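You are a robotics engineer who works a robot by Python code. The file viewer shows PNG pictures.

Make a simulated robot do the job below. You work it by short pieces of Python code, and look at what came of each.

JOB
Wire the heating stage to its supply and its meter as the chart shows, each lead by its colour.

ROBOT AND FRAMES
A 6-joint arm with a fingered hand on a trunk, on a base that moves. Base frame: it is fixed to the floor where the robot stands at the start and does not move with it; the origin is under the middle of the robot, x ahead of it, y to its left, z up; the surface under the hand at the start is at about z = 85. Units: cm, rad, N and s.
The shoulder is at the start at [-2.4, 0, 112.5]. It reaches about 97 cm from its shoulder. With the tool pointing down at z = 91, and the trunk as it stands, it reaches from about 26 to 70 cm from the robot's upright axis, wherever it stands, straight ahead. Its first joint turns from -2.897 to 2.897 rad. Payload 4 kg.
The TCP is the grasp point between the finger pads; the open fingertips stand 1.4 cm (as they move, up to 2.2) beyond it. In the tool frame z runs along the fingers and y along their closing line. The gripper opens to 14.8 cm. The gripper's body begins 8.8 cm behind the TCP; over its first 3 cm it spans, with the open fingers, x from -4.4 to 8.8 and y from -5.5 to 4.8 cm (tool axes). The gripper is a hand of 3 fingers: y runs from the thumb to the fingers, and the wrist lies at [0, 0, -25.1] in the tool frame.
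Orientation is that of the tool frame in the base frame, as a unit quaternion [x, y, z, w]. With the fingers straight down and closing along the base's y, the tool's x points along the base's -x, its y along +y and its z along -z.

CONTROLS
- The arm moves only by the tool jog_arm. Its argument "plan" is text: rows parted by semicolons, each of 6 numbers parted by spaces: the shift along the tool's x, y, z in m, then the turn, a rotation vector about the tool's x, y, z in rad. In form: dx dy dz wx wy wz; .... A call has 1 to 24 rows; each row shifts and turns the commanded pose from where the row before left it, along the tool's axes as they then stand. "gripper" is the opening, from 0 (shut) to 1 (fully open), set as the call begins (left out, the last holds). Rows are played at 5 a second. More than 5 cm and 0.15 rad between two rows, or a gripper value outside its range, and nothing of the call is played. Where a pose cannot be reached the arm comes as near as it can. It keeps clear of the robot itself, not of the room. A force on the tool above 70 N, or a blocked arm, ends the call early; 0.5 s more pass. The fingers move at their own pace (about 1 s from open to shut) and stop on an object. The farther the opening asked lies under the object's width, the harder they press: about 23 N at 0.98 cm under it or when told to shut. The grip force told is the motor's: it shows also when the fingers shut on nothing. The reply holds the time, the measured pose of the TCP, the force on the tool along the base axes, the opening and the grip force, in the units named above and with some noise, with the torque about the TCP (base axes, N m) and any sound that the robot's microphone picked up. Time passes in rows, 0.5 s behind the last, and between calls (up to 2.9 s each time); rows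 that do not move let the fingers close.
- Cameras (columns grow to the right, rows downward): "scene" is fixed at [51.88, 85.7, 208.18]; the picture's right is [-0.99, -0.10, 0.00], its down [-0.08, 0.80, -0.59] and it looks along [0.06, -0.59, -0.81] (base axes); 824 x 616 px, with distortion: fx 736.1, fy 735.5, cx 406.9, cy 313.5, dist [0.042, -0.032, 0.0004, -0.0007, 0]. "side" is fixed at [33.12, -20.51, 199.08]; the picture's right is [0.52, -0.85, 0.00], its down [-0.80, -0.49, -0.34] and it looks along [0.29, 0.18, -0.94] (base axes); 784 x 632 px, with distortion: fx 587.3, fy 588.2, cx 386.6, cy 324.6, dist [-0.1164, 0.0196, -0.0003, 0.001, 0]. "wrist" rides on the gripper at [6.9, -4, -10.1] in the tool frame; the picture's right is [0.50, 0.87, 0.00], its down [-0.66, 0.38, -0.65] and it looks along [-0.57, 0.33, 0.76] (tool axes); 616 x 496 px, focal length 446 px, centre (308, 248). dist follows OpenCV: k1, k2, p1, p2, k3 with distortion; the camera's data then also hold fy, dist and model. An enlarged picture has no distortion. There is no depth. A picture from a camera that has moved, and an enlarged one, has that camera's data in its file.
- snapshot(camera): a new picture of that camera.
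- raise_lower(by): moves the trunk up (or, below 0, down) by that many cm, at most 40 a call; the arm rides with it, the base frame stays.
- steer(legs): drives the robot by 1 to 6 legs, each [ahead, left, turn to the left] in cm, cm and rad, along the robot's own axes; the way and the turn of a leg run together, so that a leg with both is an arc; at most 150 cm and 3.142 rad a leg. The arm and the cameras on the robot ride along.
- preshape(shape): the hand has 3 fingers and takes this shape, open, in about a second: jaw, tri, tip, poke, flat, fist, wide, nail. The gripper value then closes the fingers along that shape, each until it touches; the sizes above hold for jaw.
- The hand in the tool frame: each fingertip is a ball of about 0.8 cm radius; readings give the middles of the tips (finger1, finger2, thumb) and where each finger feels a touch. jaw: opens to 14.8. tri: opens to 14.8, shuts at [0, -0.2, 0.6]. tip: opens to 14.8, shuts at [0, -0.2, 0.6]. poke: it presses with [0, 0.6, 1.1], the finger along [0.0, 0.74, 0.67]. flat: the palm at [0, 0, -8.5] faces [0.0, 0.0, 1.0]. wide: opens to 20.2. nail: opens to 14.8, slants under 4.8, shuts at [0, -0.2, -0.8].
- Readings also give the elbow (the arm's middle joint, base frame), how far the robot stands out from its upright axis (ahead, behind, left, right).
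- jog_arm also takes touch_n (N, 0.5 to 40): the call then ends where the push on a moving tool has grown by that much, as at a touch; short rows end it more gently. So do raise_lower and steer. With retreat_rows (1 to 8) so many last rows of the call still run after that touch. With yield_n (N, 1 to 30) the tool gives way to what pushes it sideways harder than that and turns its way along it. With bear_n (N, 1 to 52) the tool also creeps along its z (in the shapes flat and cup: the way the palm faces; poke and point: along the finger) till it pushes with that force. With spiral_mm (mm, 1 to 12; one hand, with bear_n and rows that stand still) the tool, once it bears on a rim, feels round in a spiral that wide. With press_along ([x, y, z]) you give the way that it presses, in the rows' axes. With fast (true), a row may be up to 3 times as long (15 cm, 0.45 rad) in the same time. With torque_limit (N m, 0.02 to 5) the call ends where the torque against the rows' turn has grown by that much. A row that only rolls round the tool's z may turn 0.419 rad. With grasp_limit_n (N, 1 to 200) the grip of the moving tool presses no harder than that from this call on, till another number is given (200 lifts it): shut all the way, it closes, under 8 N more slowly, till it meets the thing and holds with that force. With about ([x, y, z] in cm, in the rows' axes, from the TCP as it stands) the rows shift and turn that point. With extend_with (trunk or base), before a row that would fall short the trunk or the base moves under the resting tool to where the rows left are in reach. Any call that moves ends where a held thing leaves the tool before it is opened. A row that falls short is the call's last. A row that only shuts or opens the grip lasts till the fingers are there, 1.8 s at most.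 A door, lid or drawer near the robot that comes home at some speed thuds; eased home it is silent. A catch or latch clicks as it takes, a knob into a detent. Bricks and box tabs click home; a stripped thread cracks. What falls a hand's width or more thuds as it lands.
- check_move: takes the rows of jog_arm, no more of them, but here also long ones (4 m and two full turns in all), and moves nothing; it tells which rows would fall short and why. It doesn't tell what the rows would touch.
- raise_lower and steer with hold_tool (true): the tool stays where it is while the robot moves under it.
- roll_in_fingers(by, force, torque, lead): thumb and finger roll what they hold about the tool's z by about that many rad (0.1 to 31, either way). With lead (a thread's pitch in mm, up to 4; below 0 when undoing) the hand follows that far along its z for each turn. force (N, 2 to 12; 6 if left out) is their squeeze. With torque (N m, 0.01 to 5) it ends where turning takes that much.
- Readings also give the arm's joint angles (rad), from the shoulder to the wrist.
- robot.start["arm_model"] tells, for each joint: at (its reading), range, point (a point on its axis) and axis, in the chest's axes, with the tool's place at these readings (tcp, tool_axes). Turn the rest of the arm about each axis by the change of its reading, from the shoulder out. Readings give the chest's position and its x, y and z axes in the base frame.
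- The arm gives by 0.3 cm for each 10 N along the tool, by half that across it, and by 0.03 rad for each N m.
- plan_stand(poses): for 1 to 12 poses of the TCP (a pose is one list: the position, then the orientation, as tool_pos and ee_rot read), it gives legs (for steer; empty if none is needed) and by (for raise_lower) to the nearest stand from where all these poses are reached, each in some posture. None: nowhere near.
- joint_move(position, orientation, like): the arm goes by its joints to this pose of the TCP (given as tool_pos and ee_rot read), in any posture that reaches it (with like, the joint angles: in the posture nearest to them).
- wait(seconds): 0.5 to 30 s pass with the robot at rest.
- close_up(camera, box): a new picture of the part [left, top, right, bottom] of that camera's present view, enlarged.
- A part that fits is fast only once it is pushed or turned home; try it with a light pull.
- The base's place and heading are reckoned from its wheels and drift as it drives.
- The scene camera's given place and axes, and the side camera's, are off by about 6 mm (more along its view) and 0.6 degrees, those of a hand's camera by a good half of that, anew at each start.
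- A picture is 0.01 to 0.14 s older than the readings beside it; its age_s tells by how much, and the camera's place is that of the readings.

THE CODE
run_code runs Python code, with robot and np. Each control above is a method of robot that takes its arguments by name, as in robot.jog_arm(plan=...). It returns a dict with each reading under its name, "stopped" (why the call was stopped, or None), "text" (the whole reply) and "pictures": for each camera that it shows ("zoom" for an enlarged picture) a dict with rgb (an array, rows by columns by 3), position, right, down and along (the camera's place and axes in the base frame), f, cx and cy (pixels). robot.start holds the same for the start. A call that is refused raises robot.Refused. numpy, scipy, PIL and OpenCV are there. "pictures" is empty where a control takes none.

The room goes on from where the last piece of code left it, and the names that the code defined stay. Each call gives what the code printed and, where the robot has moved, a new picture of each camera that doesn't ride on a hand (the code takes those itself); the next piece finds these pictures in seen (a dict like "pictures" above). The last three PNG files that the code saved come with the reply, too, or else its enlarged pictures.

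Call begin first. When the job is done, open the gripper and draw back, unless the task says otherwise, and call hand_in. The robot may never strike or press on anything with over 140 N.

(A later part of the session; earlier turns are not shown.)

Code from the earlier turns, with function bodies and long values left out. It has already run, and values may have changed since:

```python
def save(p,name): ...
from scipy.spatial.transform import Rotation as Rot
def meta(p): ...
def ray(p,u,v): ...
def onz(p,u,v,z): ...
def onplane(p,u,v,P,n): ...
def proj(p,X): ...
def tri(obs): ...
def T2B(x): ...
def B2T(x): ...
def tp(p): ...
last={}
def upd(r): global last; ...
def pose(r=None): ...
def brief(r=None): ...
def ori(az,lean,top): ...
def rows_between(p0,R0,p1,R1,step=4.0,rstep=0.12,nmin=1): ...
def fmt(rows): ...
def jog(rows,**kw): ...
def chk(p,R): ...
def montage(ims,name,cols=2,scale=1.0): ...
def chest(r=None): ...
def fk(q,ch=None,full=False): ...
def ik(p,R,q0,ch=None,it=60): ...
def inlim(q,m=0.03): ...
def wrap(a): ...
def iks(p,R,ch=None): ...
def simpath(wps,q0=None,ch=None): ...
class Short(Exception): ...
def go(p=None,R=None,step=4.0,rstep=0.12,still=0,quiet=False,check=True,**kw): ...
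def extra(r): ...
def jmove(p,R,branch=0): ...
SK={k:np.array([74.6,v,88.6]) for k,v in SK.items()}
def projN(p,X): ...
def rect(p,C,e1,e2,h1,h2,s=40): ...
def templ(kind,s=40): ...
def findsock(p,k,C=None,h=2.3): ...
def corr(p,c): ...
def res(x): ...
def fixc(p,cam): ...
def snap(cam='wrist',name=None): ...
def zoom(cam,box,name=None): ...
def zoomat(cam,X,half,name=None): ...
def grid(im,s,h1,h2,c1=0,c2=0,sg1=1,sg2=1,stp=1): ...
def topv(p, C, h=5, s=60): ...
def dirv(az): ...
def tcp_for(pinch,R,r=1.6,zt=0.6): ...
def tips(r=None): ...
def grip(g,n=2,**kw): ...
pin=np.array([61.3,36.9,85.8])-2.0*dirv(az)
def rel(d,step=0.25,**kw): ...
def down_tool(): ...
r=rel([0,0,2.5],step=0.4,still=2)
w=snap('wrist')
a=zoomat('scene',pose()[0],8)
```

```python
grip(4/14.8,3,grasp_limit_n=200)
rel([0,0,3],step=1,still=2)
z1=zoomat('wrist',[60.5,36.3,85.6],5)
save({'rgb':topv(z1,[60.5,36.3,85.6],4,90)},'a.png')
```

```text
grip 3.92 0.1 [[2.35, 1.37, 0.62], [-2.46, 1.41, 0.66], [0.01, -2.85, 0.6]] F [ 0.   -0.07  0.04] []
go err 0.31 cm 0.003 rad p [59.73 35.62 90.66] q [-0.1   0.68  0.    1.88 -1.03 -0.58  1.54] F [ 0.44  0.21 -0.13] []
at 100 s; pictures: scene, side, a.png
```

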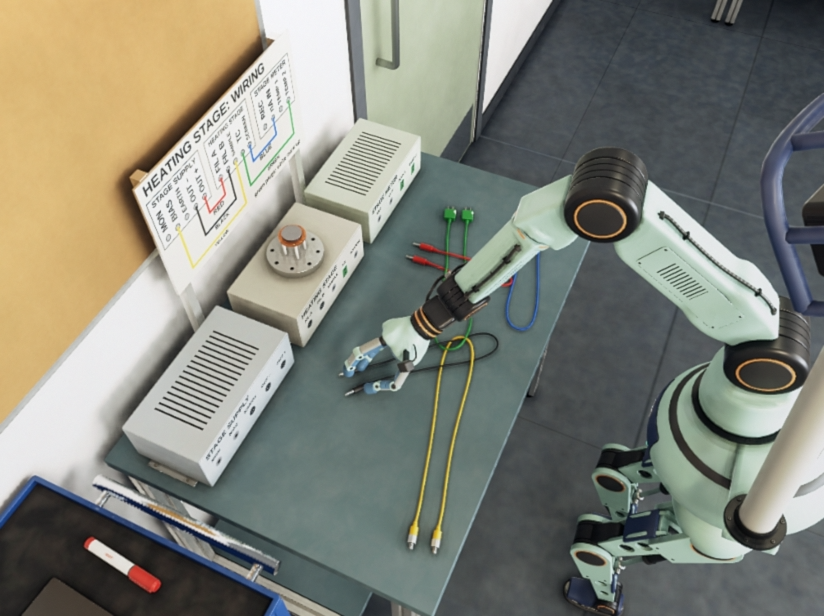

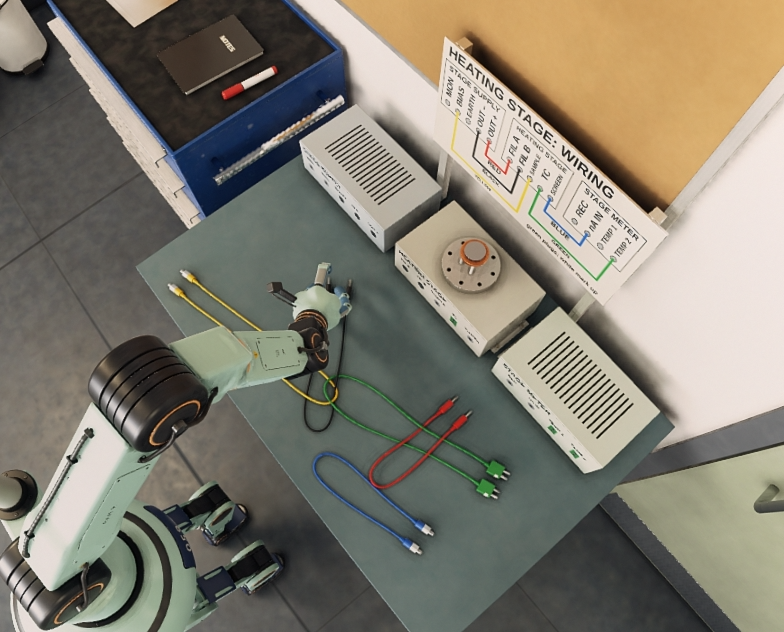

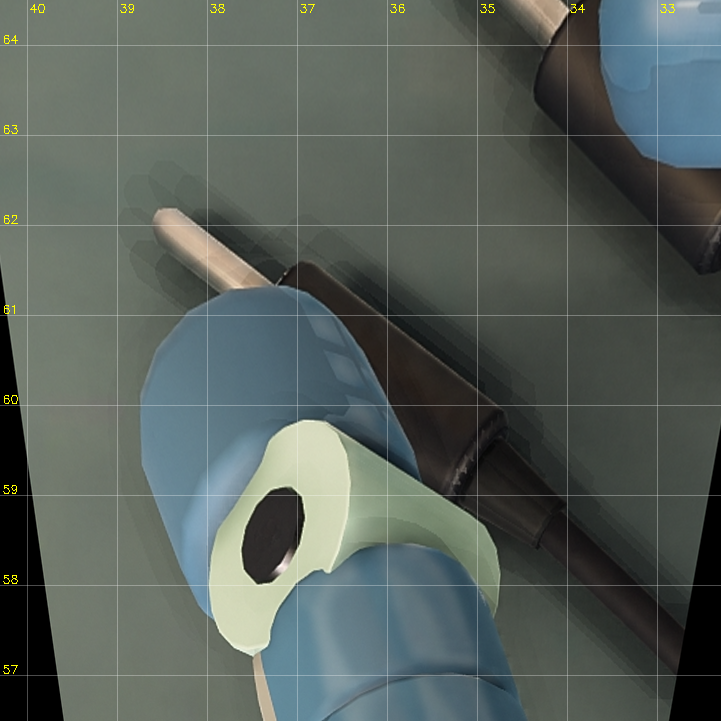

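```python
def go2(p,R,n=2,tol=0.06,**kw):
    r=go(p,R,still=1,quiet=True,**kw)
    for i in range(n):
        if r['stopped'] or np.linalg.norm(pose()[0]-p)<tol: break
        r=go(p,R,still=1,quiet=True,check=False,**kw)
    print('go2 err',pose()[0]-p,'ang %.3f'%np.linalg.norm(Rot.from_matrix(pose()[1].T@R).as_rotvec()),'F',B2T(r.get('mean force',r['force'])),extra(r)); return r
az=52; R=ori(az,50,30); pin=np.array([62.12,38.55,85.8])-3.7*dirv(az)
grip(2.2/14.8,3)
go2(tcp_for(pin+[0,0,0.8],R),R)
r=rel([0,0,-1.2],step=0.13,touch_n=4); print(tips())
for op in [1.7,1.3]:
    grip(op/14.8,3); print(tips()[:,2])
    r=jog([np.zeros(6)]*5,bear_n=6,press_along=down_tool()); print(pose()[0],r['fingertips'],tips()[:,2],B2T(r['mean force']),r['finger_force'],extra(r))
w=snap('wrist'); a=zoomat('scene',pin,8)
montage([w,a],'a.png')
```

```text
grip 2.23 0.1 [[1.63, 0.87, 0.58], [-1.57, 0.89, 0.46], [-0.03, -1.88, 0.6]] F [-0.05  0.12 -0.2 ] []
go2 err [-0.05 -0.04 -0.06] ang 0.005 F [ 0.32 -0.32 -0.1 ] []
STOP stopped in row 8: the force on the tool changed by as much as was asked; the commanded pose now lies on the row's line, as far along as the tool got
go err 0.64 cm 0.003 rad p [59.94 35.68 86.97] q [-0.07  0.78  0.    1.77 -1.28 -0.63  1.64] F [-0.06 -1.39  2.8 ] ['touch: [-, -, [-0.39, -2.02, 1.51]]', "stopped in row 8: the force on the tool changed by as much as was asked; the commanded pose now lies on the row's line, as far along as the tool got"]
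[[60.83 37.1  88.05]
 [61.22 34.48 85.81]
 [58.61 36.54 85.89]]
grip 1.48 1.0 [[1.14, 0.68, 0.47], [-0.96, 0.64, 0.5], [-0.03, -1.4, 0.59]] F [-0.25 -0.2   1.4 ] ['touch: [-, [-0.97, 0.13, 0.73], [-0.56, -0.93, 0.71]]']
[87.64 86.22 85.99]
[59.85 35.77 86.79] [[1.25, 0.78, 0.49], [-1.09, 0.8, 0.62], [0.02, -1.4, 0.46]] [87.61 85.97 85.98] [-0.61  0.35  3.54] 0.6 ['touch: [-, [-1.01, 0.14, 0.74], [-0.52, -1.28, 1.18]]']
grip 1.37 2.0 [[0.89, 0.49, 0.39], [-0.97, 0.81, 0.47], [0.03, -1.31, 0.51]] F [-0.86  0.37  4.04] ['touch: [-, [-0.87, 0.25, 0.55], [-0.37, -1.08, 1.1]]']
[87.28 86.11 85.95]
[59.98 35.63 86.73] [[0.89, 0.49, 0.39], [-1.0, 0.78, 0.4], [-0.02, -1.24, 0.52]] [87.26 86.11 85.91] [-1.05  0.46  5.23] 2.5 ['touch: [-, [-0.93, 0.24, 0.59], [-0.39, -1.03, 1.04]]']
at 111 s; pictures: scene, side, a.png
```

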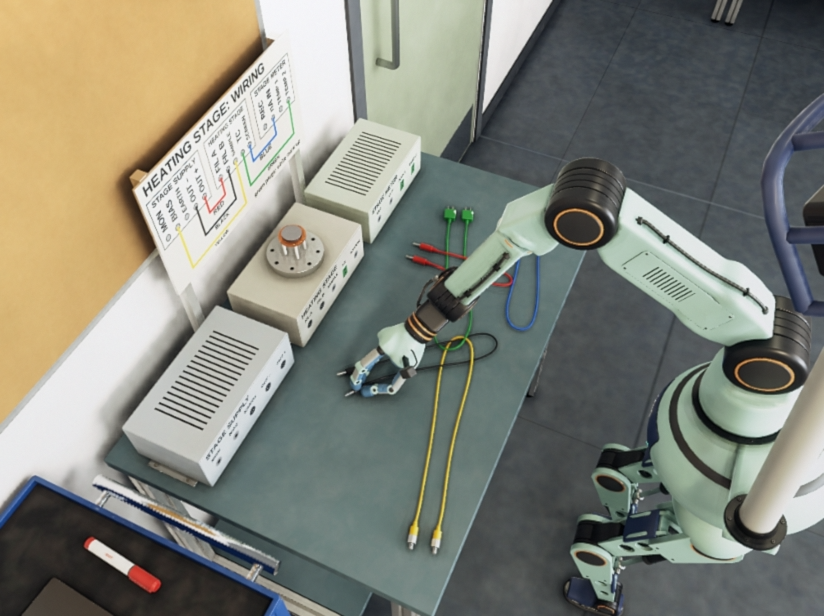

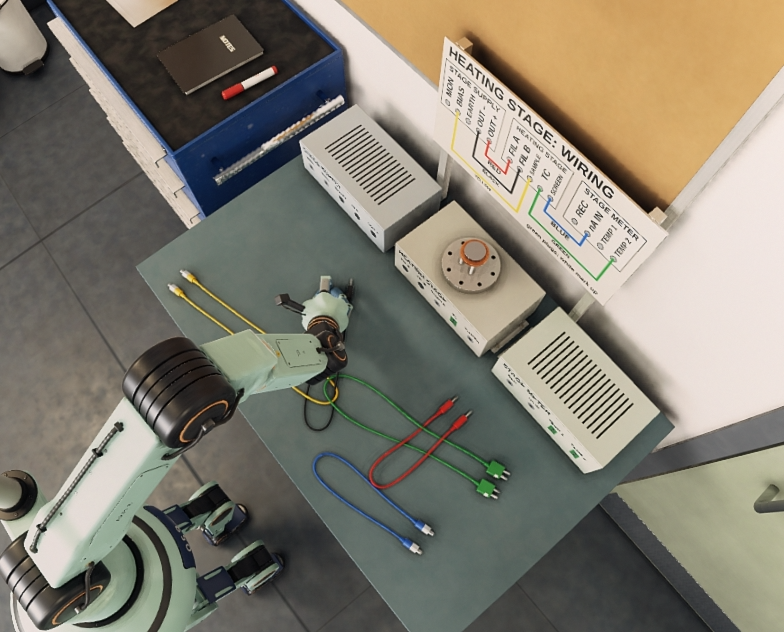

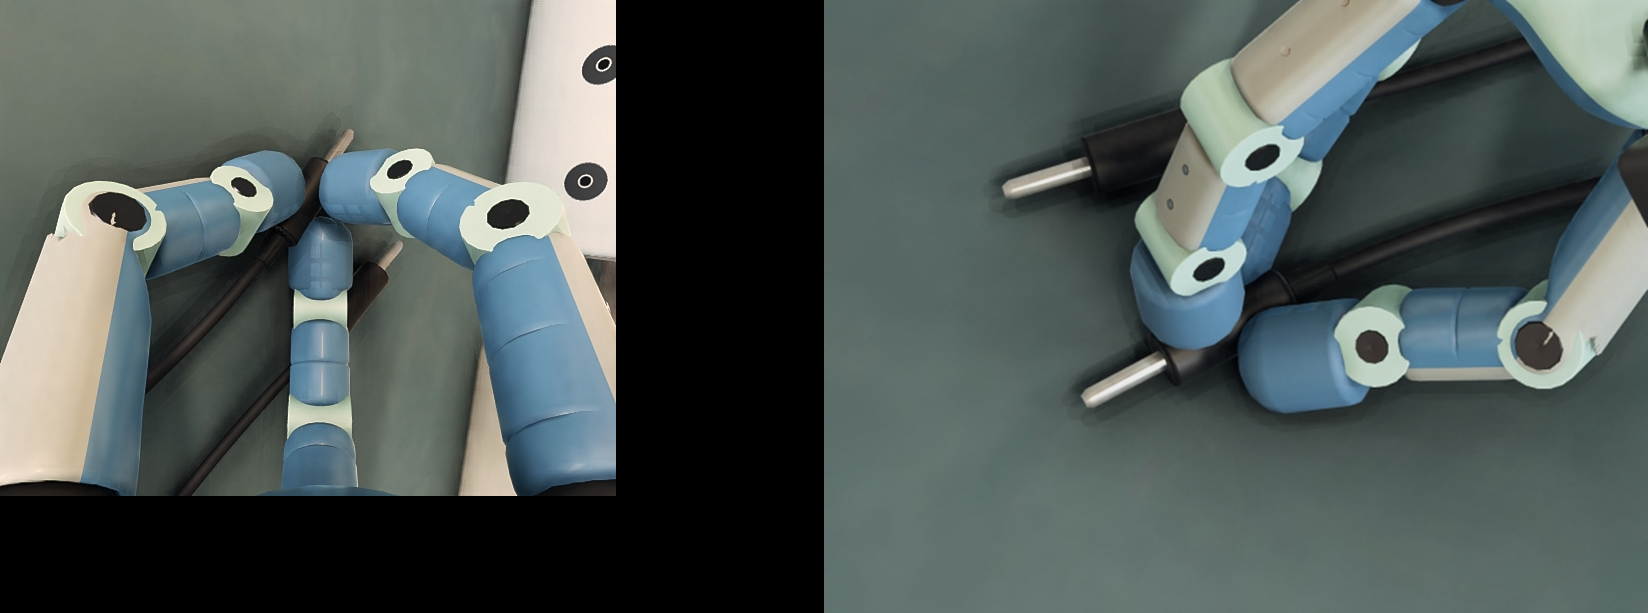

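```python
def rolled(R,az,deg): return Rot.from_rotvec(dirv(az)*np.radians(deg)).as_matrix()@R
rel([0,0,0.3]); grip(2.0/14.8,3)
R=rolled(ori(az,50,30),az,10)
go2(tcp_for(pin+[0,0,0.5],R,1.4),R); print(tips())
r=rel([0,0,-1.0],step=0.1,touch_n=3); print(tips()[:,2],last['fingertips'])
r=jog([np.zeros(6)]*5,bear_n=6,press_along=down_tool()); print(pose()[0],r['fingertips'],tips()[:,2],B2T(r['mean force']),r['finger_force'],extra(r))
```

```text
go err 0.14 cm 0.003 rad p [59.95 35.6  86.89] q [-0.07  0.79  0.    1.77 -1.26 -0.63  1.62] F [0.19 0.06 1.6 ] ['touch: [-, [-1.05, 0.07, 0.68], [-0.51, -0.95, 0.96]]']
grip 1.87 0.0 [[1.16, 0.65, 0.43], [-1.32, 0.89, 0.49], [0.09, -1.5, 0.55]] F [ 0.09 -0.32  1.45] ['touch: [-, -, [-0.53, -1.51, 1.39]]']
go2 err [ 0.02  0.16 -0.11] ang 0.004 F [-0.47 -0.47  0.3 ] []
[[61.09 36.74 88.14]
 [60.99 34.74 85.82]
 [58.57 36.7  86.33]]
STOP stopped in row 5: the force on the tool changed by as much as was asked; the commanded pose now lies on the row's line, as far along as the tool got
go err 0.93 cm 0.002 rad p [60.   35.62 87.03] q [-0.03  0.82  0.    1.68 -1.5  -0.72  1.96] F [0.76 0.25 2.6 ] ['touch: [-, [-2.09, 0.81, 1.17], -]', "stopped in row 5: the force on the tool changed by as much as was asked; the commanded pose now lies on the row's line, as far along as the tool got"]
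[88.07 85.84 86.26] [[1.53, 0.92, 0.48], [-1.41, 0.88, 0.54], [0.04, -1.8, 0.63]]
[59.99 35.65 87.06] [[1.53, 0.92, 0.48], [-1.4, 0.96, 0.62], [0.04, -1.8, 0.63]] [88.1  85.85 86.28] [-0.09 -0.74  5.2 ] 0.0 ['touch: [-, [-2.27, 0.78, 1.12], -]']
at 119 s; pictures: scene, side
```

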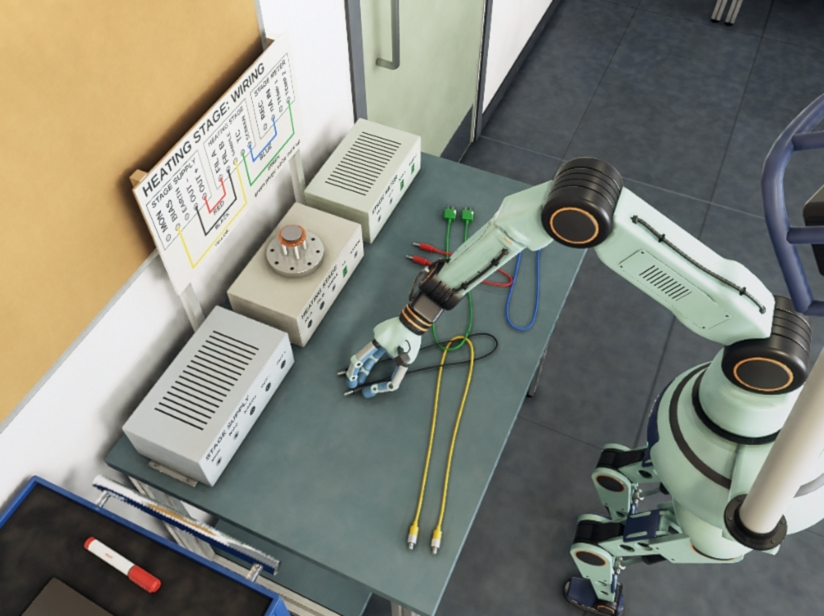

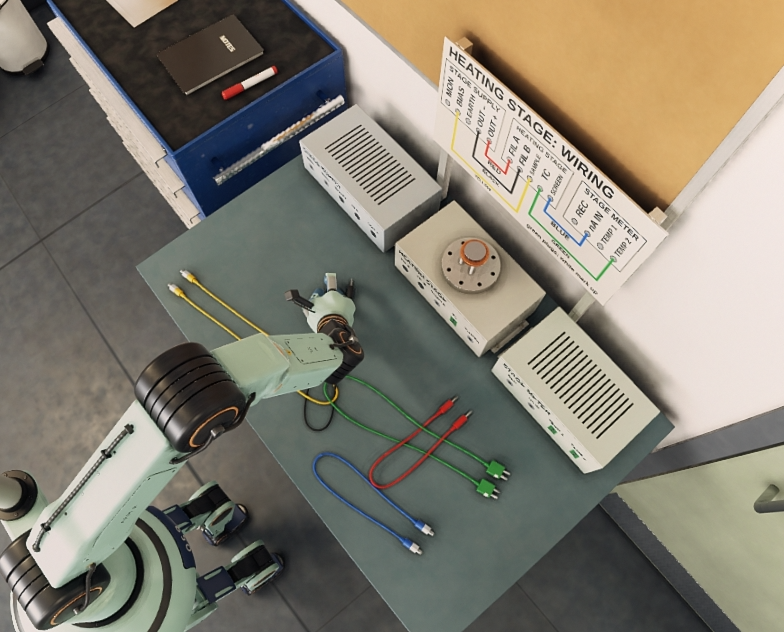

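```python
def bear(n=6,rows=5):
    r=jog([np.zeros(6)]*rows,bear_n=n,press_along=down_tool()); print('bear',pose()[0],r['fingertips'],tips()[:,2],B2T(r['mean force']),r['finger_force'],extra(r)); return r
R=rolled(ori(az,48,30),az,4)
go2(tcp_for(pin+[0,0,0.6],R,1.4),R); print(tips())
r=rel([0,0,-1.0],step=0.1,touch_n=3); print(tips()[:,2],last['fingertips'])
grip(1.55/14.8,5); bear(9,8)
grip(1.1/14.8,5); bear(9,6)
grip(0.7/14.8,5); bear(5,4)
w=snap('wrist'); a=zoomat('scene',pin,8)
montage([w,a],'a.png')
```

```text
go2 err [-0.04  0.05 -0.06] ang 0.004 F [0.38 0.44 0.5 ] []
[[60.91 36.82 88.26]
 [60.89 34.49 85.99]
 [58.5  36.6  86.31]]
STOP stopped in row 7: the force on the tool changed by as much as was asked; the commanded pose now lies on the row's line, as far along as the tool got
go err 0.63 cm 0.003 rad p [59.85 35.62 86.89] q [-0.06  0.79  0.    1.73 -1.42 -0.63  1.82] F [ 0.92 -0.22  1.6 ] ['touch: [-, [-2.17, 0.79, 1.13], -]', "stopped in row 7: the force on the tool changed by as much as was asked; the commanded pose now lies on the row's line, as far along as the tool got"]
[87.89 85.85 85.94] [[1.53, 0.92, 0.48], [-1.35, 0.88, 0.59], [0.04, -1.8, 0.63]]
grip 1.36 0.7 [[1.17, 0.61, 0.55], [-1.11, 0.72, 0.53], [-0.01, -1.33, 0.58]] F [0.2  0.   1.45] ['touch: [-, [-0.96, 0.02, 0.74], [-0.43, -0.91, 0.78]]']
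bear [59.83 35.74 86.7 ] [[1.22, 0.74, 0.49], [-1.01, 0.75, 0.5], [0.01, -1.4, 0.46]] [87.43 85.91 85.97] [-0.35  0.94  6.67] 0.5 ['touch: [-, [-1.55, 0.46, 0.87], [-0.4, -1.36, 1.23]]']
grip 1.34 5.1 [[0.57, 0.42, 0.19], [-0.91, 0.82, 0.54], [0.04, -1.18, 0.51]] F [-0.84  0.6   7.84] ['touch: [-, [-0.9, 0.23, 0.57], [-0.41, -0.96, 0.91]]']
bear [59.8  35.71 86.64] [[0.51, 0.25, 0.24], [-0.91, 0.82, 0.54], [-0.01, -1.14, 0.43]] [86.9  85.92 85.99] [-0.13  0.87  8.42] 6.1 ['touch: [[0.15, 0.33, 0.91], [-0.82, 0.27, 0.63], [-0.36, -0.96, 0.94]]']
grip 1.29 12.7 [[0.3, 0.17, 0.14], [-0.79, 0.69, 0.44], [-0.04, -1.15, 0.55]] F [0.12 0.53 9.93] ['touch: [[-0.08, 0.2, 0.73], [-0.78, 0.19, 0.46], [-0.33, -0.8, 0.61]]']
bear [59.87 35.68 86.78] [[0.3, 0.17, 0.14], [-0.9, 0.65, 0.41], [-0.04, -1.15, 0.55]] [86.94 86.1  86.03] [-0.09  0.24  6.86] 12.3 ['touch: [[-0.12, 0.16, 0.61], [-0.69, 0.22, 0.53], [-0.28, -0.85, 0.52]]']
at 133 s; pictures: scene, side, a.png
```

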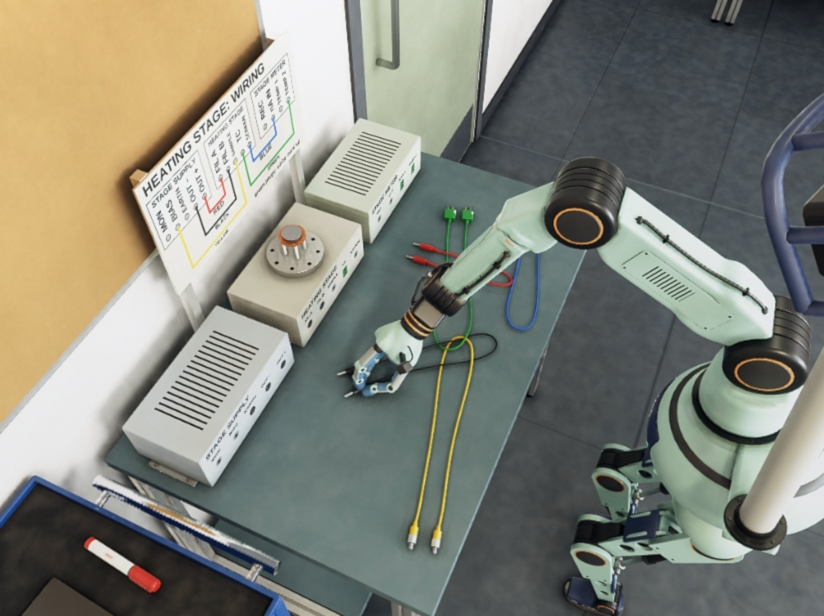

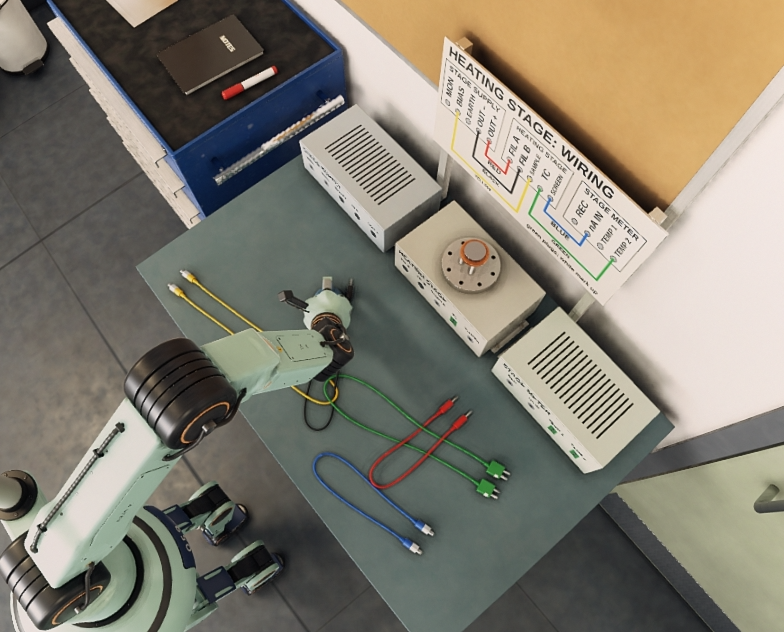

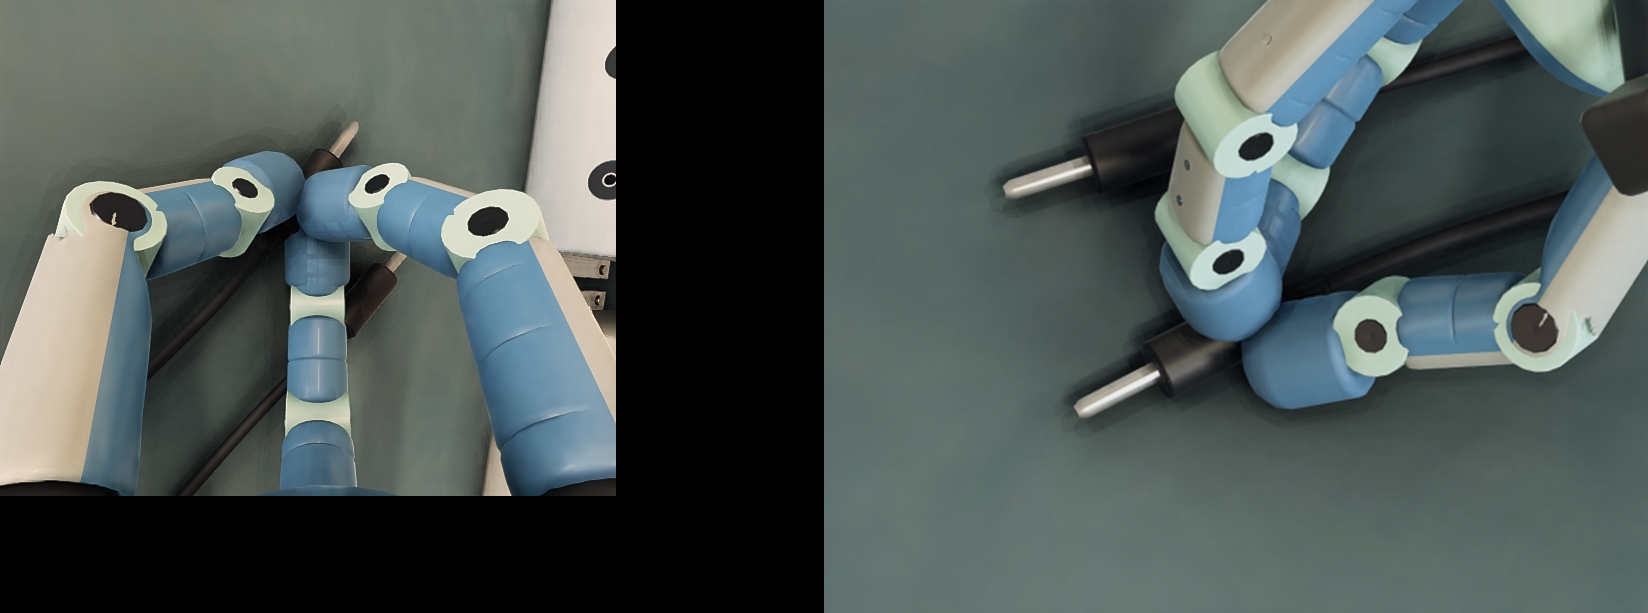

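```python
r=rel([0,0,2.0],step=0.25,still=2); print(last['opening'],last['finger_force'],last['fingertips'])
w=snap('wrist'); a=zoomat('scene',pose()[0],8)
montage([w,a],'a.png')
```

```text
go err 0.25 cm 0.003 rad p [60.   35.57 88.59] q [-0.06  0.75  0.    1.73 -1.46 -0.62  1.87] F [ 0.03 -0.23 -0.22] ['touch: [-, [-0.78, 0.18, 0.58], [-0.28, -0.8, 0.59]]']
1.15 10.7 [[0.18, 0.08, -0.02], [-1.02, 0.55, 0.44], [-0.04, -1.15, 0.55]]
at 135 s; pictures: scene, side, a.png
```

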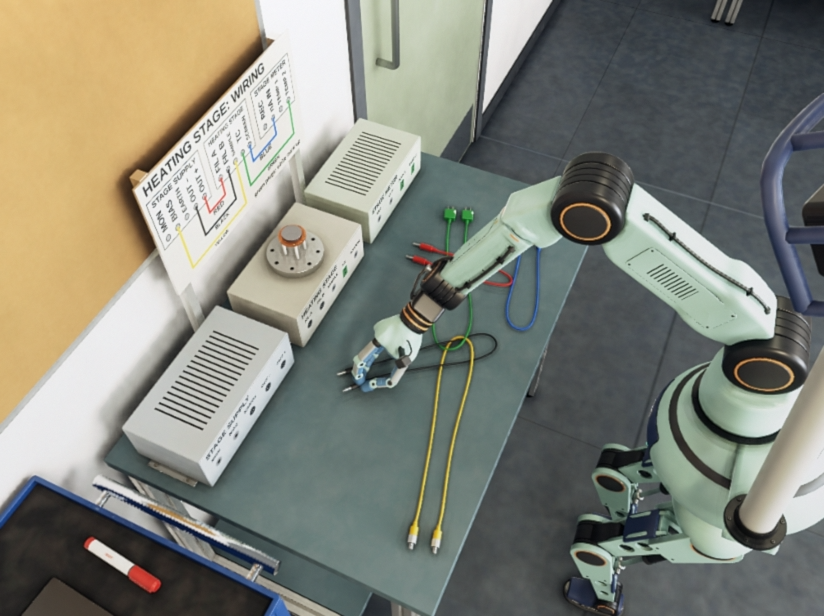

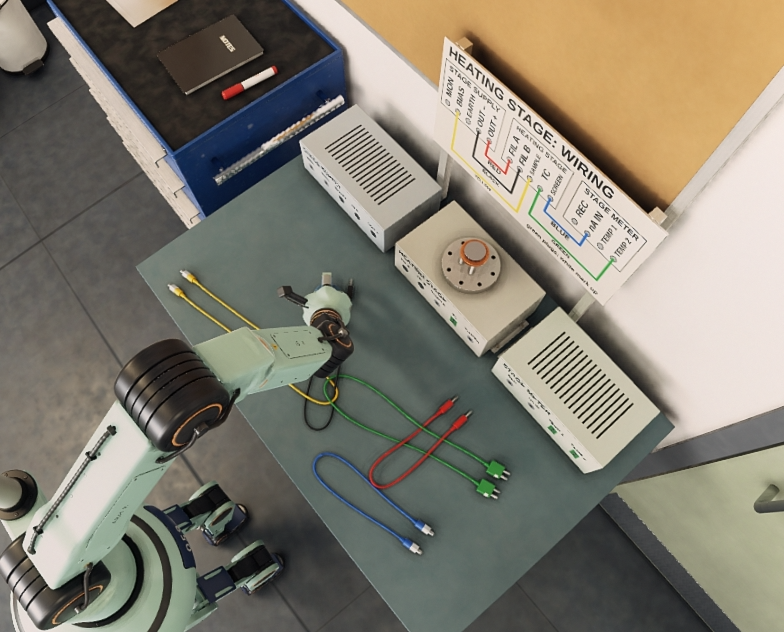

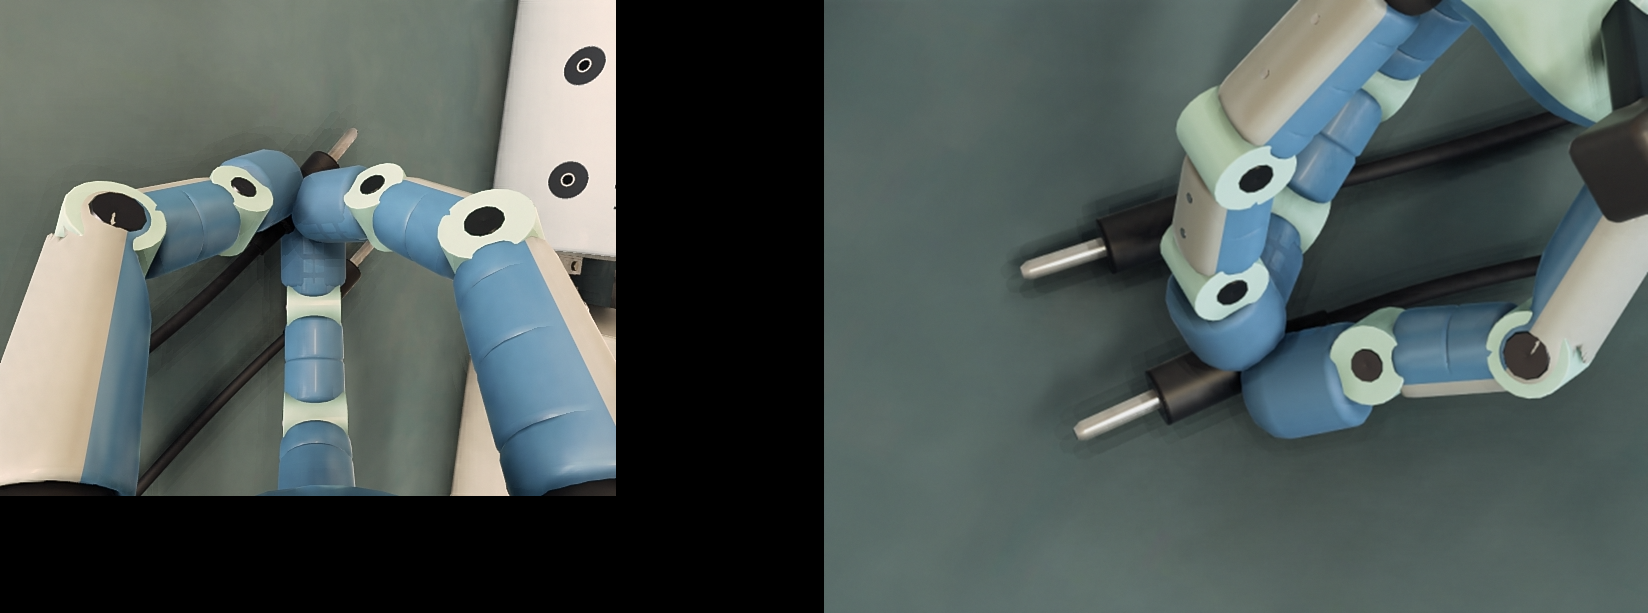

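```python
def wz(name=None,box=(230,90,410,235)): return zoom('wrist',box,name)
a=wz(); upd(robot.wait(seconds=10)); b=wz(); print(last['opening'],last['finger_force'],last['fingertips'],extra(last))
FO={'scene':[],'side':[]}
for cam in FO:
    for k in SK:
        z=zoomat(cam,SK[k],8); f=findsock(z,k,h=2.8)
        print(cam,k,round(f[1],2),f[2]-SK[k],end=' | ')
        if f[1]>0.7: FO[cam].append((z,SK[k],f[0]))
zs=zoomat('scene',[62,-7,85.6],15); zd=zoomat('side',[62,-7,85.6],15)
montage([a,b],'a.png'); montage([zs,zd],'b.png')
```

```text
0.72 0.0 [[1.01, 0.44, 0.53], [-1.01, 0.6, 0.64], [-0.07, -1.19, 0.62]] []
scene MON 0.97 [ 0.    0.02 -0.5 ] | scene BIAS 0.97 [ 0.   -0.7  -1.38] | scene EARTH 0.95 [ 0.   -0.67 -1.3 ] | scene OUT- 0.95 [ 0.   -0.65 -1.15] | scene OUT+ 0.95 [ 0.   -0.65 -1.1 ] | scene FILA 0.95 [ 0.   -0.52 -0.9 ] | scene FILB 0.94 [ 0.   -0.43 -0.72] | scene SAMPLE 0.95 [ 0.   -0.38 -0.67] | scene TC 0.94 [ 0.   -0.35 -0.62] | scene SCREEN 0.96 [ 0.   -0.38 -0.62] | scene REC 0.96 [ 0.   -0.25 -0.45] | scene nA 0.96 [ 0.   -0.22 -0.35] | scene T1 0.92 [ 0.   -0.28 -0.38] | scene T2 0.94 [ 0.   -0.27 -0.38] | side MON 0.96 [ 0.   -0.02  0.65] | side BIAS 0.95 [ 0.    0.67 -0.65] | side EARTH 0.94 [ 0.    0.65 -0.65] | side OUT- 0.94 [ 0.    0.58 -0.53] | side OUT+ 0.94 [ 0.    0.58 -0.6 ] | side FILA 0.95 [ 0.    0.5  -0.45] | side FILB 0.94 [ 0.   0.4 -0.3] | side SAMPLE 0.94 [ 0.    0.38 -0.28] | side TC 0.95 [ 0.    0.35 -0.33] | side SCREEN 0.95 [ 0.   0.4 -0.4] | side REC 0.95 [ 0.    0.3  -0.33] | side nA 0.95 [ 0.    0.25 -0.25] | side T1 0.95 [ 0.    0.25 -0.42] | side T2 0.97 [ 0.    0.25 -0.53] |
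at 145 s; pictures: scene, side, a.png, b.png
```

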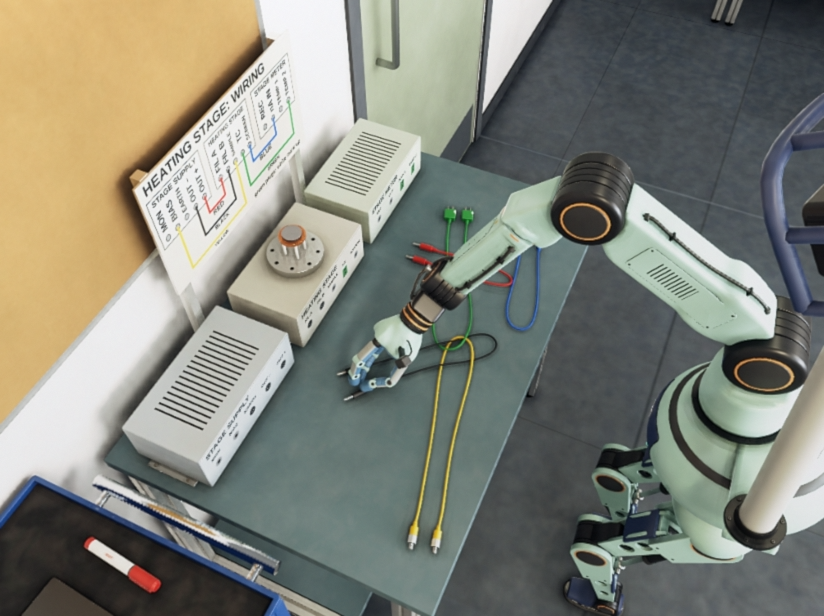

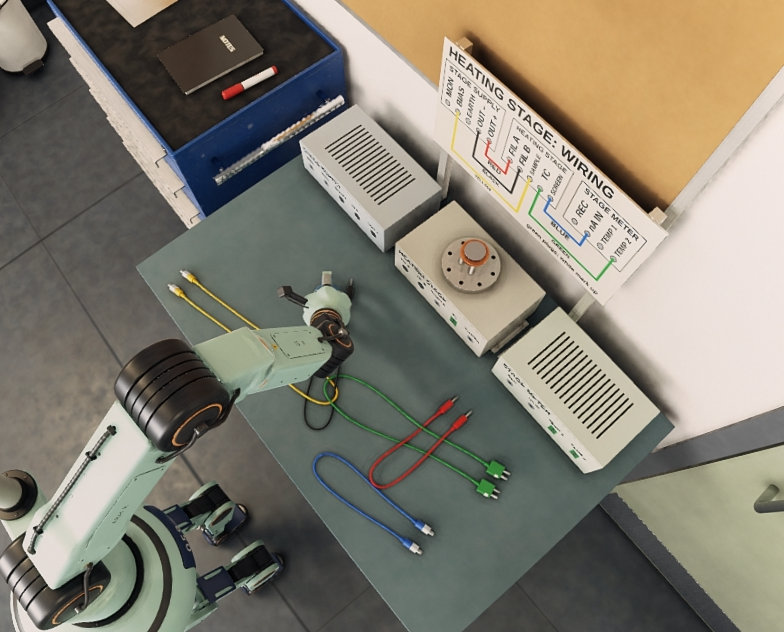

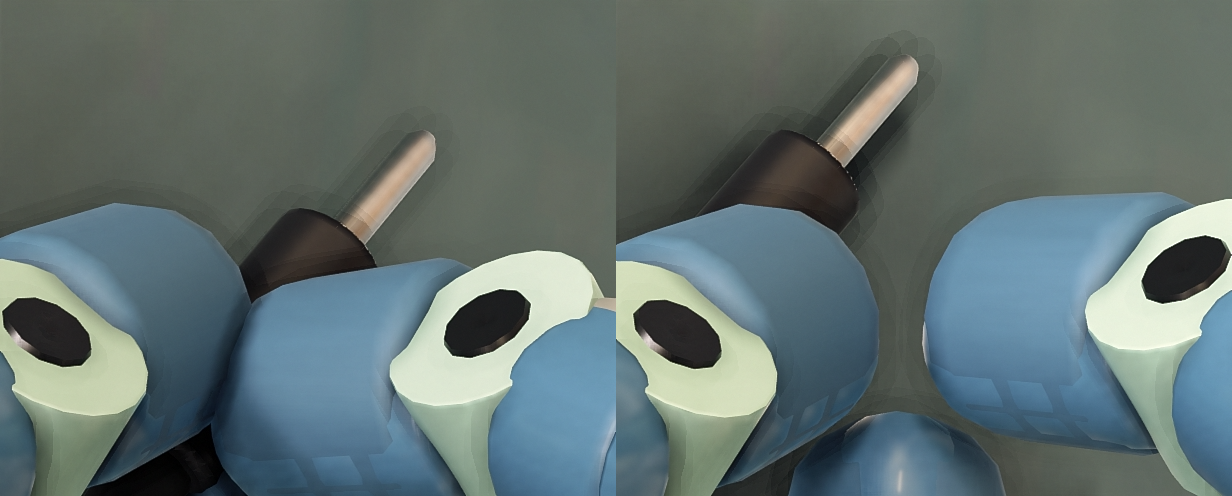

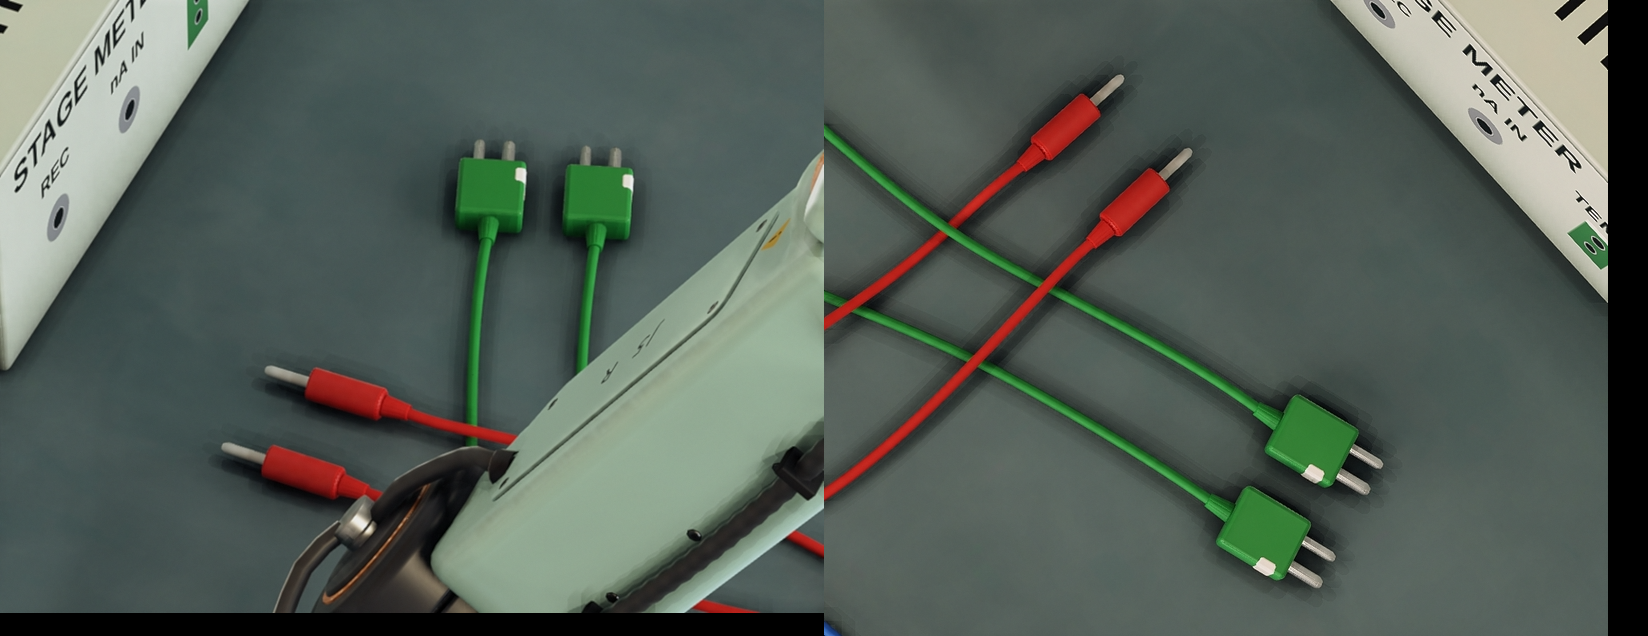

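```python
rel([0,0,5],step=2)
log=[]
def touchtest(P,az,lean,roll,top=30):
    R=rolled(ori(az,lean,top),az,roll)
    T=np.array(last['fingertips'])@R.T
    p=np.array([P[0],P[1],85+1.6-T[:,2].min()])
    go(p+[0,0,1],R,quiet=True); go(p,R,quiet=True,check=False)
    r=jog(rows_between(*pose(),pose()[0]+[0,0,-1.2],pose()[1],0.1),touch_n=2.5)
    print(r['shape'],lean,roll,'h',tips()[:,2]-85,r['fingertips'],r.get('touch'))
    rel([0,0,2],step=2,quiet=True)
for sh in ['tip','nail']:
    upd(robot.preshape(shape=sh)); grip(1.6/14.8,6)
    for lean,roll in [(48,4),(40,4),(30,4),(20,4),(10,4),(20,-4),(30,-4),(40,-4)]:
        touchtest([56,43],52,lean,roll)
    rel([0,0,7],step=3,quiet=True)
```

```text
STOP stopped in row 2: the held thing left the tool; the commanded pose is now the measured one
go err 5.07 cm 0.000 rad p [60.16 35.63 88.52] q [-0.06  0.75  0.    1.73 -1.46 -0.62  1.87] F [ 0.6  -0.54 -0.2 ] ['stopped in row 2: the held thing left the tool; the commanded pose is now the measured one']
grip 1.49 0.0 [[1.31, 0.83, 0.59], [-1.27, 0.81, 0.62], [0.08, -1.61, 0.6]] F [-0.07  0.18  1.58] []
tip 48 4 h [2.59 0.82 0.99] [[1.31, 0.83, 0.59], [-1.27, 0.81, 0.62], [0.08, -1.61, 0.6]] [None, [-2.05, 0.76, 1.07], None]
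tip 40 4 h [2.53 0.89 1.12] [[1.38, 0.88, 0.6], [-1.33, 0.8, 0.63], [0.08, -1.61, 0.6]] [None, [-1.44, 0.34, 1.55], None]
tip 30 4 h [2.08 0.79 1.  ] [[1.38, 0.88, 0.6], [-1.34, 0.8, 0.61], [0.08, -1.61, 0.6]] [None, [-1.45, 0.34, 1.51], None]
Traceback (most recent call last):
  File "code29", line 15, in <module>
    touchtest([56,43],52,lean,roll)
    ~~~~~~~~~^^^^^^^^^^^^^^^^^^^^^^
  File "code29", line 8, in touchtest
    go(p+[0,0,1],R,quiet=True); go(p,R,quiet=True,check=False)
    ~~^^^^^^^^^^^^^^^^^^^^^^^^
  File "code12", line 8, in go
    if not ok: raise Short('path fails at %s'%qs[-1])
               ^^^^^^^^^^^^^^^^^^^^^^^^^^^^^^^^^^^^^^
Short: path fails at [-0.3   0.7   0.    1.61 -2.48 -0.44  3.03]
at 165 s; pictures: scene, side
```

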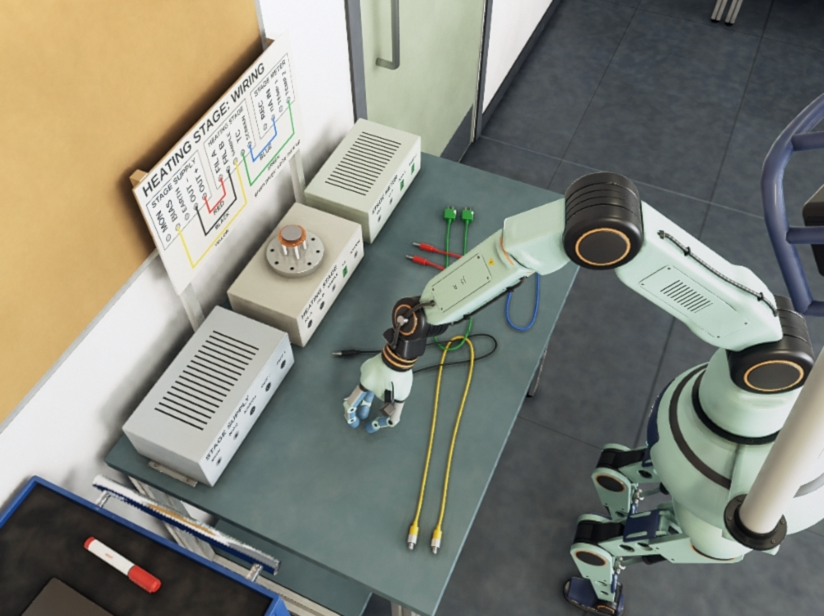

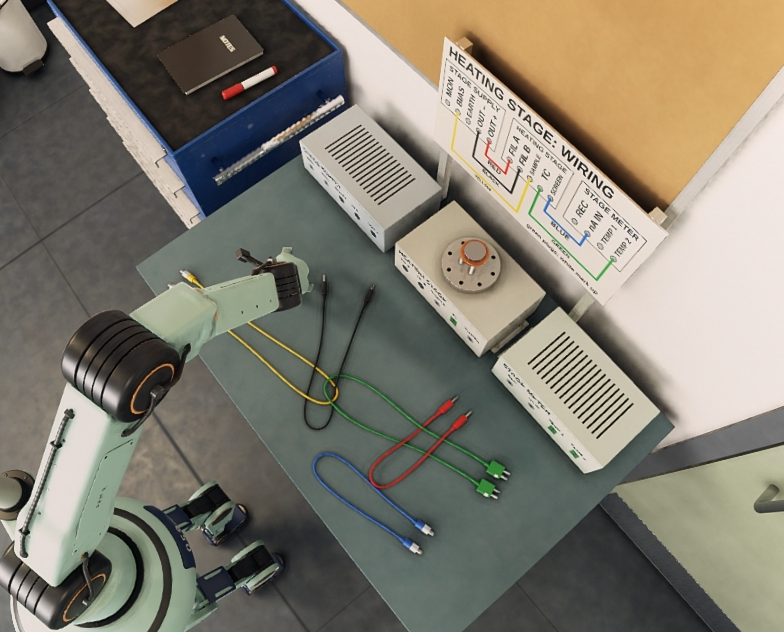

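```python
_go=go
def go(*a,**kw):
    r=_go(*a,**kw)
    if r['stopped'] and 'touch_n' not in kw: raise Short(r['stopped'])
    return r
def shape(sh,op):
    assert pose()[0][2]>95
    upd(robot.preshape(shape=sh)); grip(op/14.8,7)
rel([0,0,10],step=3)
shape('nail',1.6)
for lean,roll in [(48,4),(40,4),(30,4),(30,-4),(40,-4)]:
    touchtest([55,45],52,lean,roll)
rel([0,0,10],step=3)
jmove([55,45,100],ori(52,20,30),1)
for lean,roll in [(20,4),(20,-4),(10,4),(10,-4),(0,0)]:
    touchtest([55,45],52,lean,roll)
a=zoomat('scene',pose()[0],7,'a.png')
```

```text
Traceback (most recent call last):
  File "code30", line 10, in <module>
    rel([0,0,10],step=3)
    ~~~^^^^^^^^^^^^^^^^^
  File "code20", line 3, in rel
    p,R=pose(); return go(p+np.array(d,float),R,step=step,check=False,**kw)
                       ~~^^^^^^^^^^^^^^^^^^^^^^^^^^^^^^^^^^^^^^^^^^^^^^^^^^
  File "code30", line 4, in go
    r=_go(*a,**kw)
  File "code12", line 13, in go
    if 'out of reach' in r['text']: raise Short(r['text'])
                                    ^^^^^^^^^^^^^^^^^^^^^^
Short: t: 166.6
tool_pos: [66.6, 22.98, 97.8]
ee_rot: [0.823, 0.501, 0.266, -0.042]
force: [0.2, -0.4, 0.7]
wrist_torque: [-0.01, 0.0, 0.01]
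opening: 1.59
finger_force: 0.1
shape: tip
fingertips: [[1.38, 0.88, 0.6], [-1.4, 0.76, 0.65], [0.08, -1.61, 0.6]]
joint angles: [-0.288, 0.525, 0.0, 1.663, -2.445, -0.515, 3.014]
elbow: [28.73, 14.68, 139.66]
out of reach, approached as far as the arm can: row 4 (row 4: joint 6 at its end (1 is at the shoulder); short by 1.1 cm and 0.017 rad)
joints allow a turn about the tool's z of: [0.0, -5.934]
trunk travel left (down, up): [-27.5, 4.2]
robot x, y, heading: [5.25, 15.77, -0.32]
stands out: [59.1, 27.8, 35.9, 26.0]
chest position: [0.22, 17.71, 112.89]
chest axes: [[0.9407, -0.3125, -0.1323], [0.3153, 0.949, 0.0], [0.1255, -0.0417, 0.9912]]
at 167 s; pictures: scene, side
```

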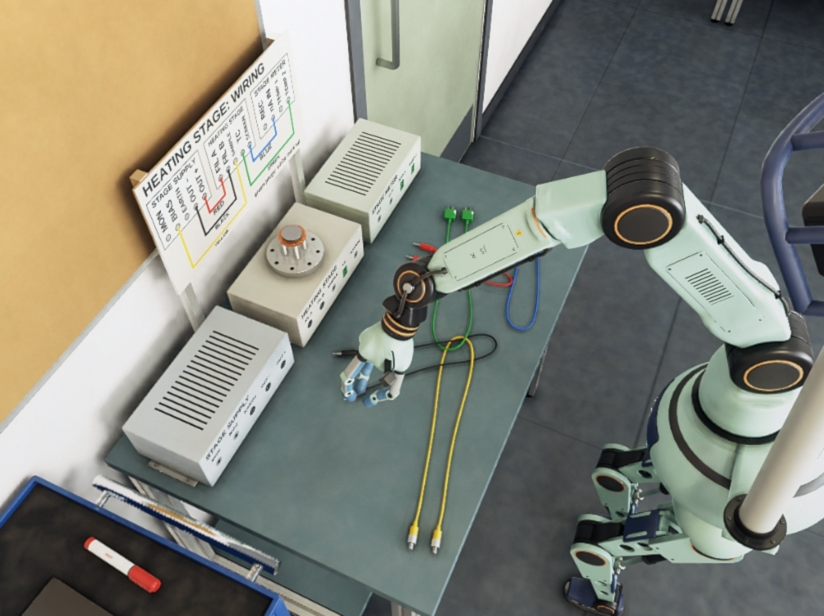

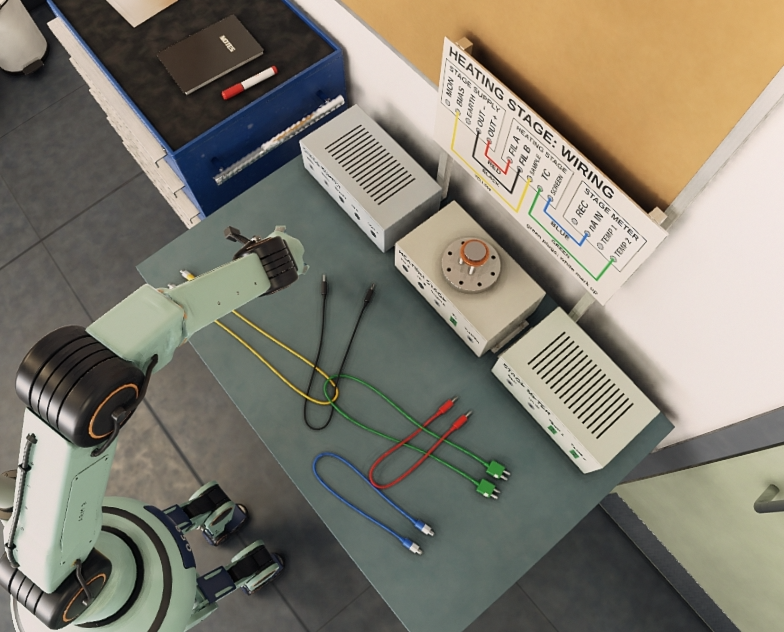

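```python
jmove([55,45,102],ori(52,30,30),1)
shape('nail',1.6)
for lean,roll in [(48,4),(40,4),(40,-4),(30,4),(30,-4),(20,4),(20,-4),(10,4),(10,-4),(0,0)]:
    touchtest([55,46],52,lean,roll)
a=zoomat('scene',pose()[0],7,'a.png')
```

```text
jmove [ 54.97  44.95 102.09] [-0.363, 0.447, 0.0, 1.663, 0.473, 0.503, 0.117] None []
grip 1.64 0.0 [[1.41, 0.79, -0.76], [-1.43, 0.8, -0.84], [0.03, -1.65, -0.85]] F [-0.24 -0.03 -0.03] []
nail 48 4 h [3.2  1.43 1.56] [[1.41, 0.79, -0.76], [-1.25, 0.82, -0.79], [0.03, -1.65, -0.85]] [None, [-3.78, 1.63, -0.88], None]
nail 40 4 h [2.74 1.18 1.34] [[1.41, 0.79, -0.76], [-1.31, 0.79, -0.81], [0.03, -1.65, -0.85]] [None, [-3.6, 1.54, -0.73], None]
nail 40 -4 h [2.82 1.36 1.25] [[1.41, 0.79, -0.76], [-1.47, 0.77, -0.81], [0.03, -1.65, -0.85]] [None, None, [-0.5, -4.19, -0.7]]
nail 30 4 h [2.18 0.92 1.16] [[1.41, 0.79, -0.76], [-1.33, 0.81, -0.77], [0.03, -1.65, -0.85]] [None, [-3.58, 1.73, -0.69], None]
nail 30 -4 h [2.17 1.09 0.94] [[1.41, 0.79, -0.76], [-1.47, 0.77, -0.84], [0.03, -1.65, -0.85]] [None, None, [-0.33, -3.92, -0.75]]
nail 20 4 h [1.6  0.84 0.97] [[1.41, 0.79, -0.76], [-1.35, 0.78, -0.91], [0.03, -1.65, -0.85]] [None, [-1.92, 0.53, -0.09], None]
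nail 20 -4 h [1.83 1.1  0.98] [[1.41, 0.79, -0.76], [-1.41, 0.79, -0.78], [0.03, -1.65, -0.85]] [None, None, [-0.52, -1.95, -0.08]]
nail 10 4 h [1.26 0.79 1.02] [[1.41, 0.79, -0.76], [-1.28, 0.81, -0.78], [0.03, -1.65, -0.85]] [None, [-1.82, 0.47, -0.1], None]
nail 10 -4 h [1.28 0.99 0.84] [[1.41, 0.79, -0.76], [-1.38, 0.81, -0.79], [0.03, -1.65, -0.85]] [None, None, [-0.5, -1.88, -0.11]]
nail 0 0 h [0.78 0.81 0.87] [[1.41, 0.79, -0.76], [-1.38, 0.81, -0.79], [0.03, -1.65, -0.85]] [None, None, [-0.03, -1.61, 0.0]]
at 222 s; pictures: scene, side, a.png
```

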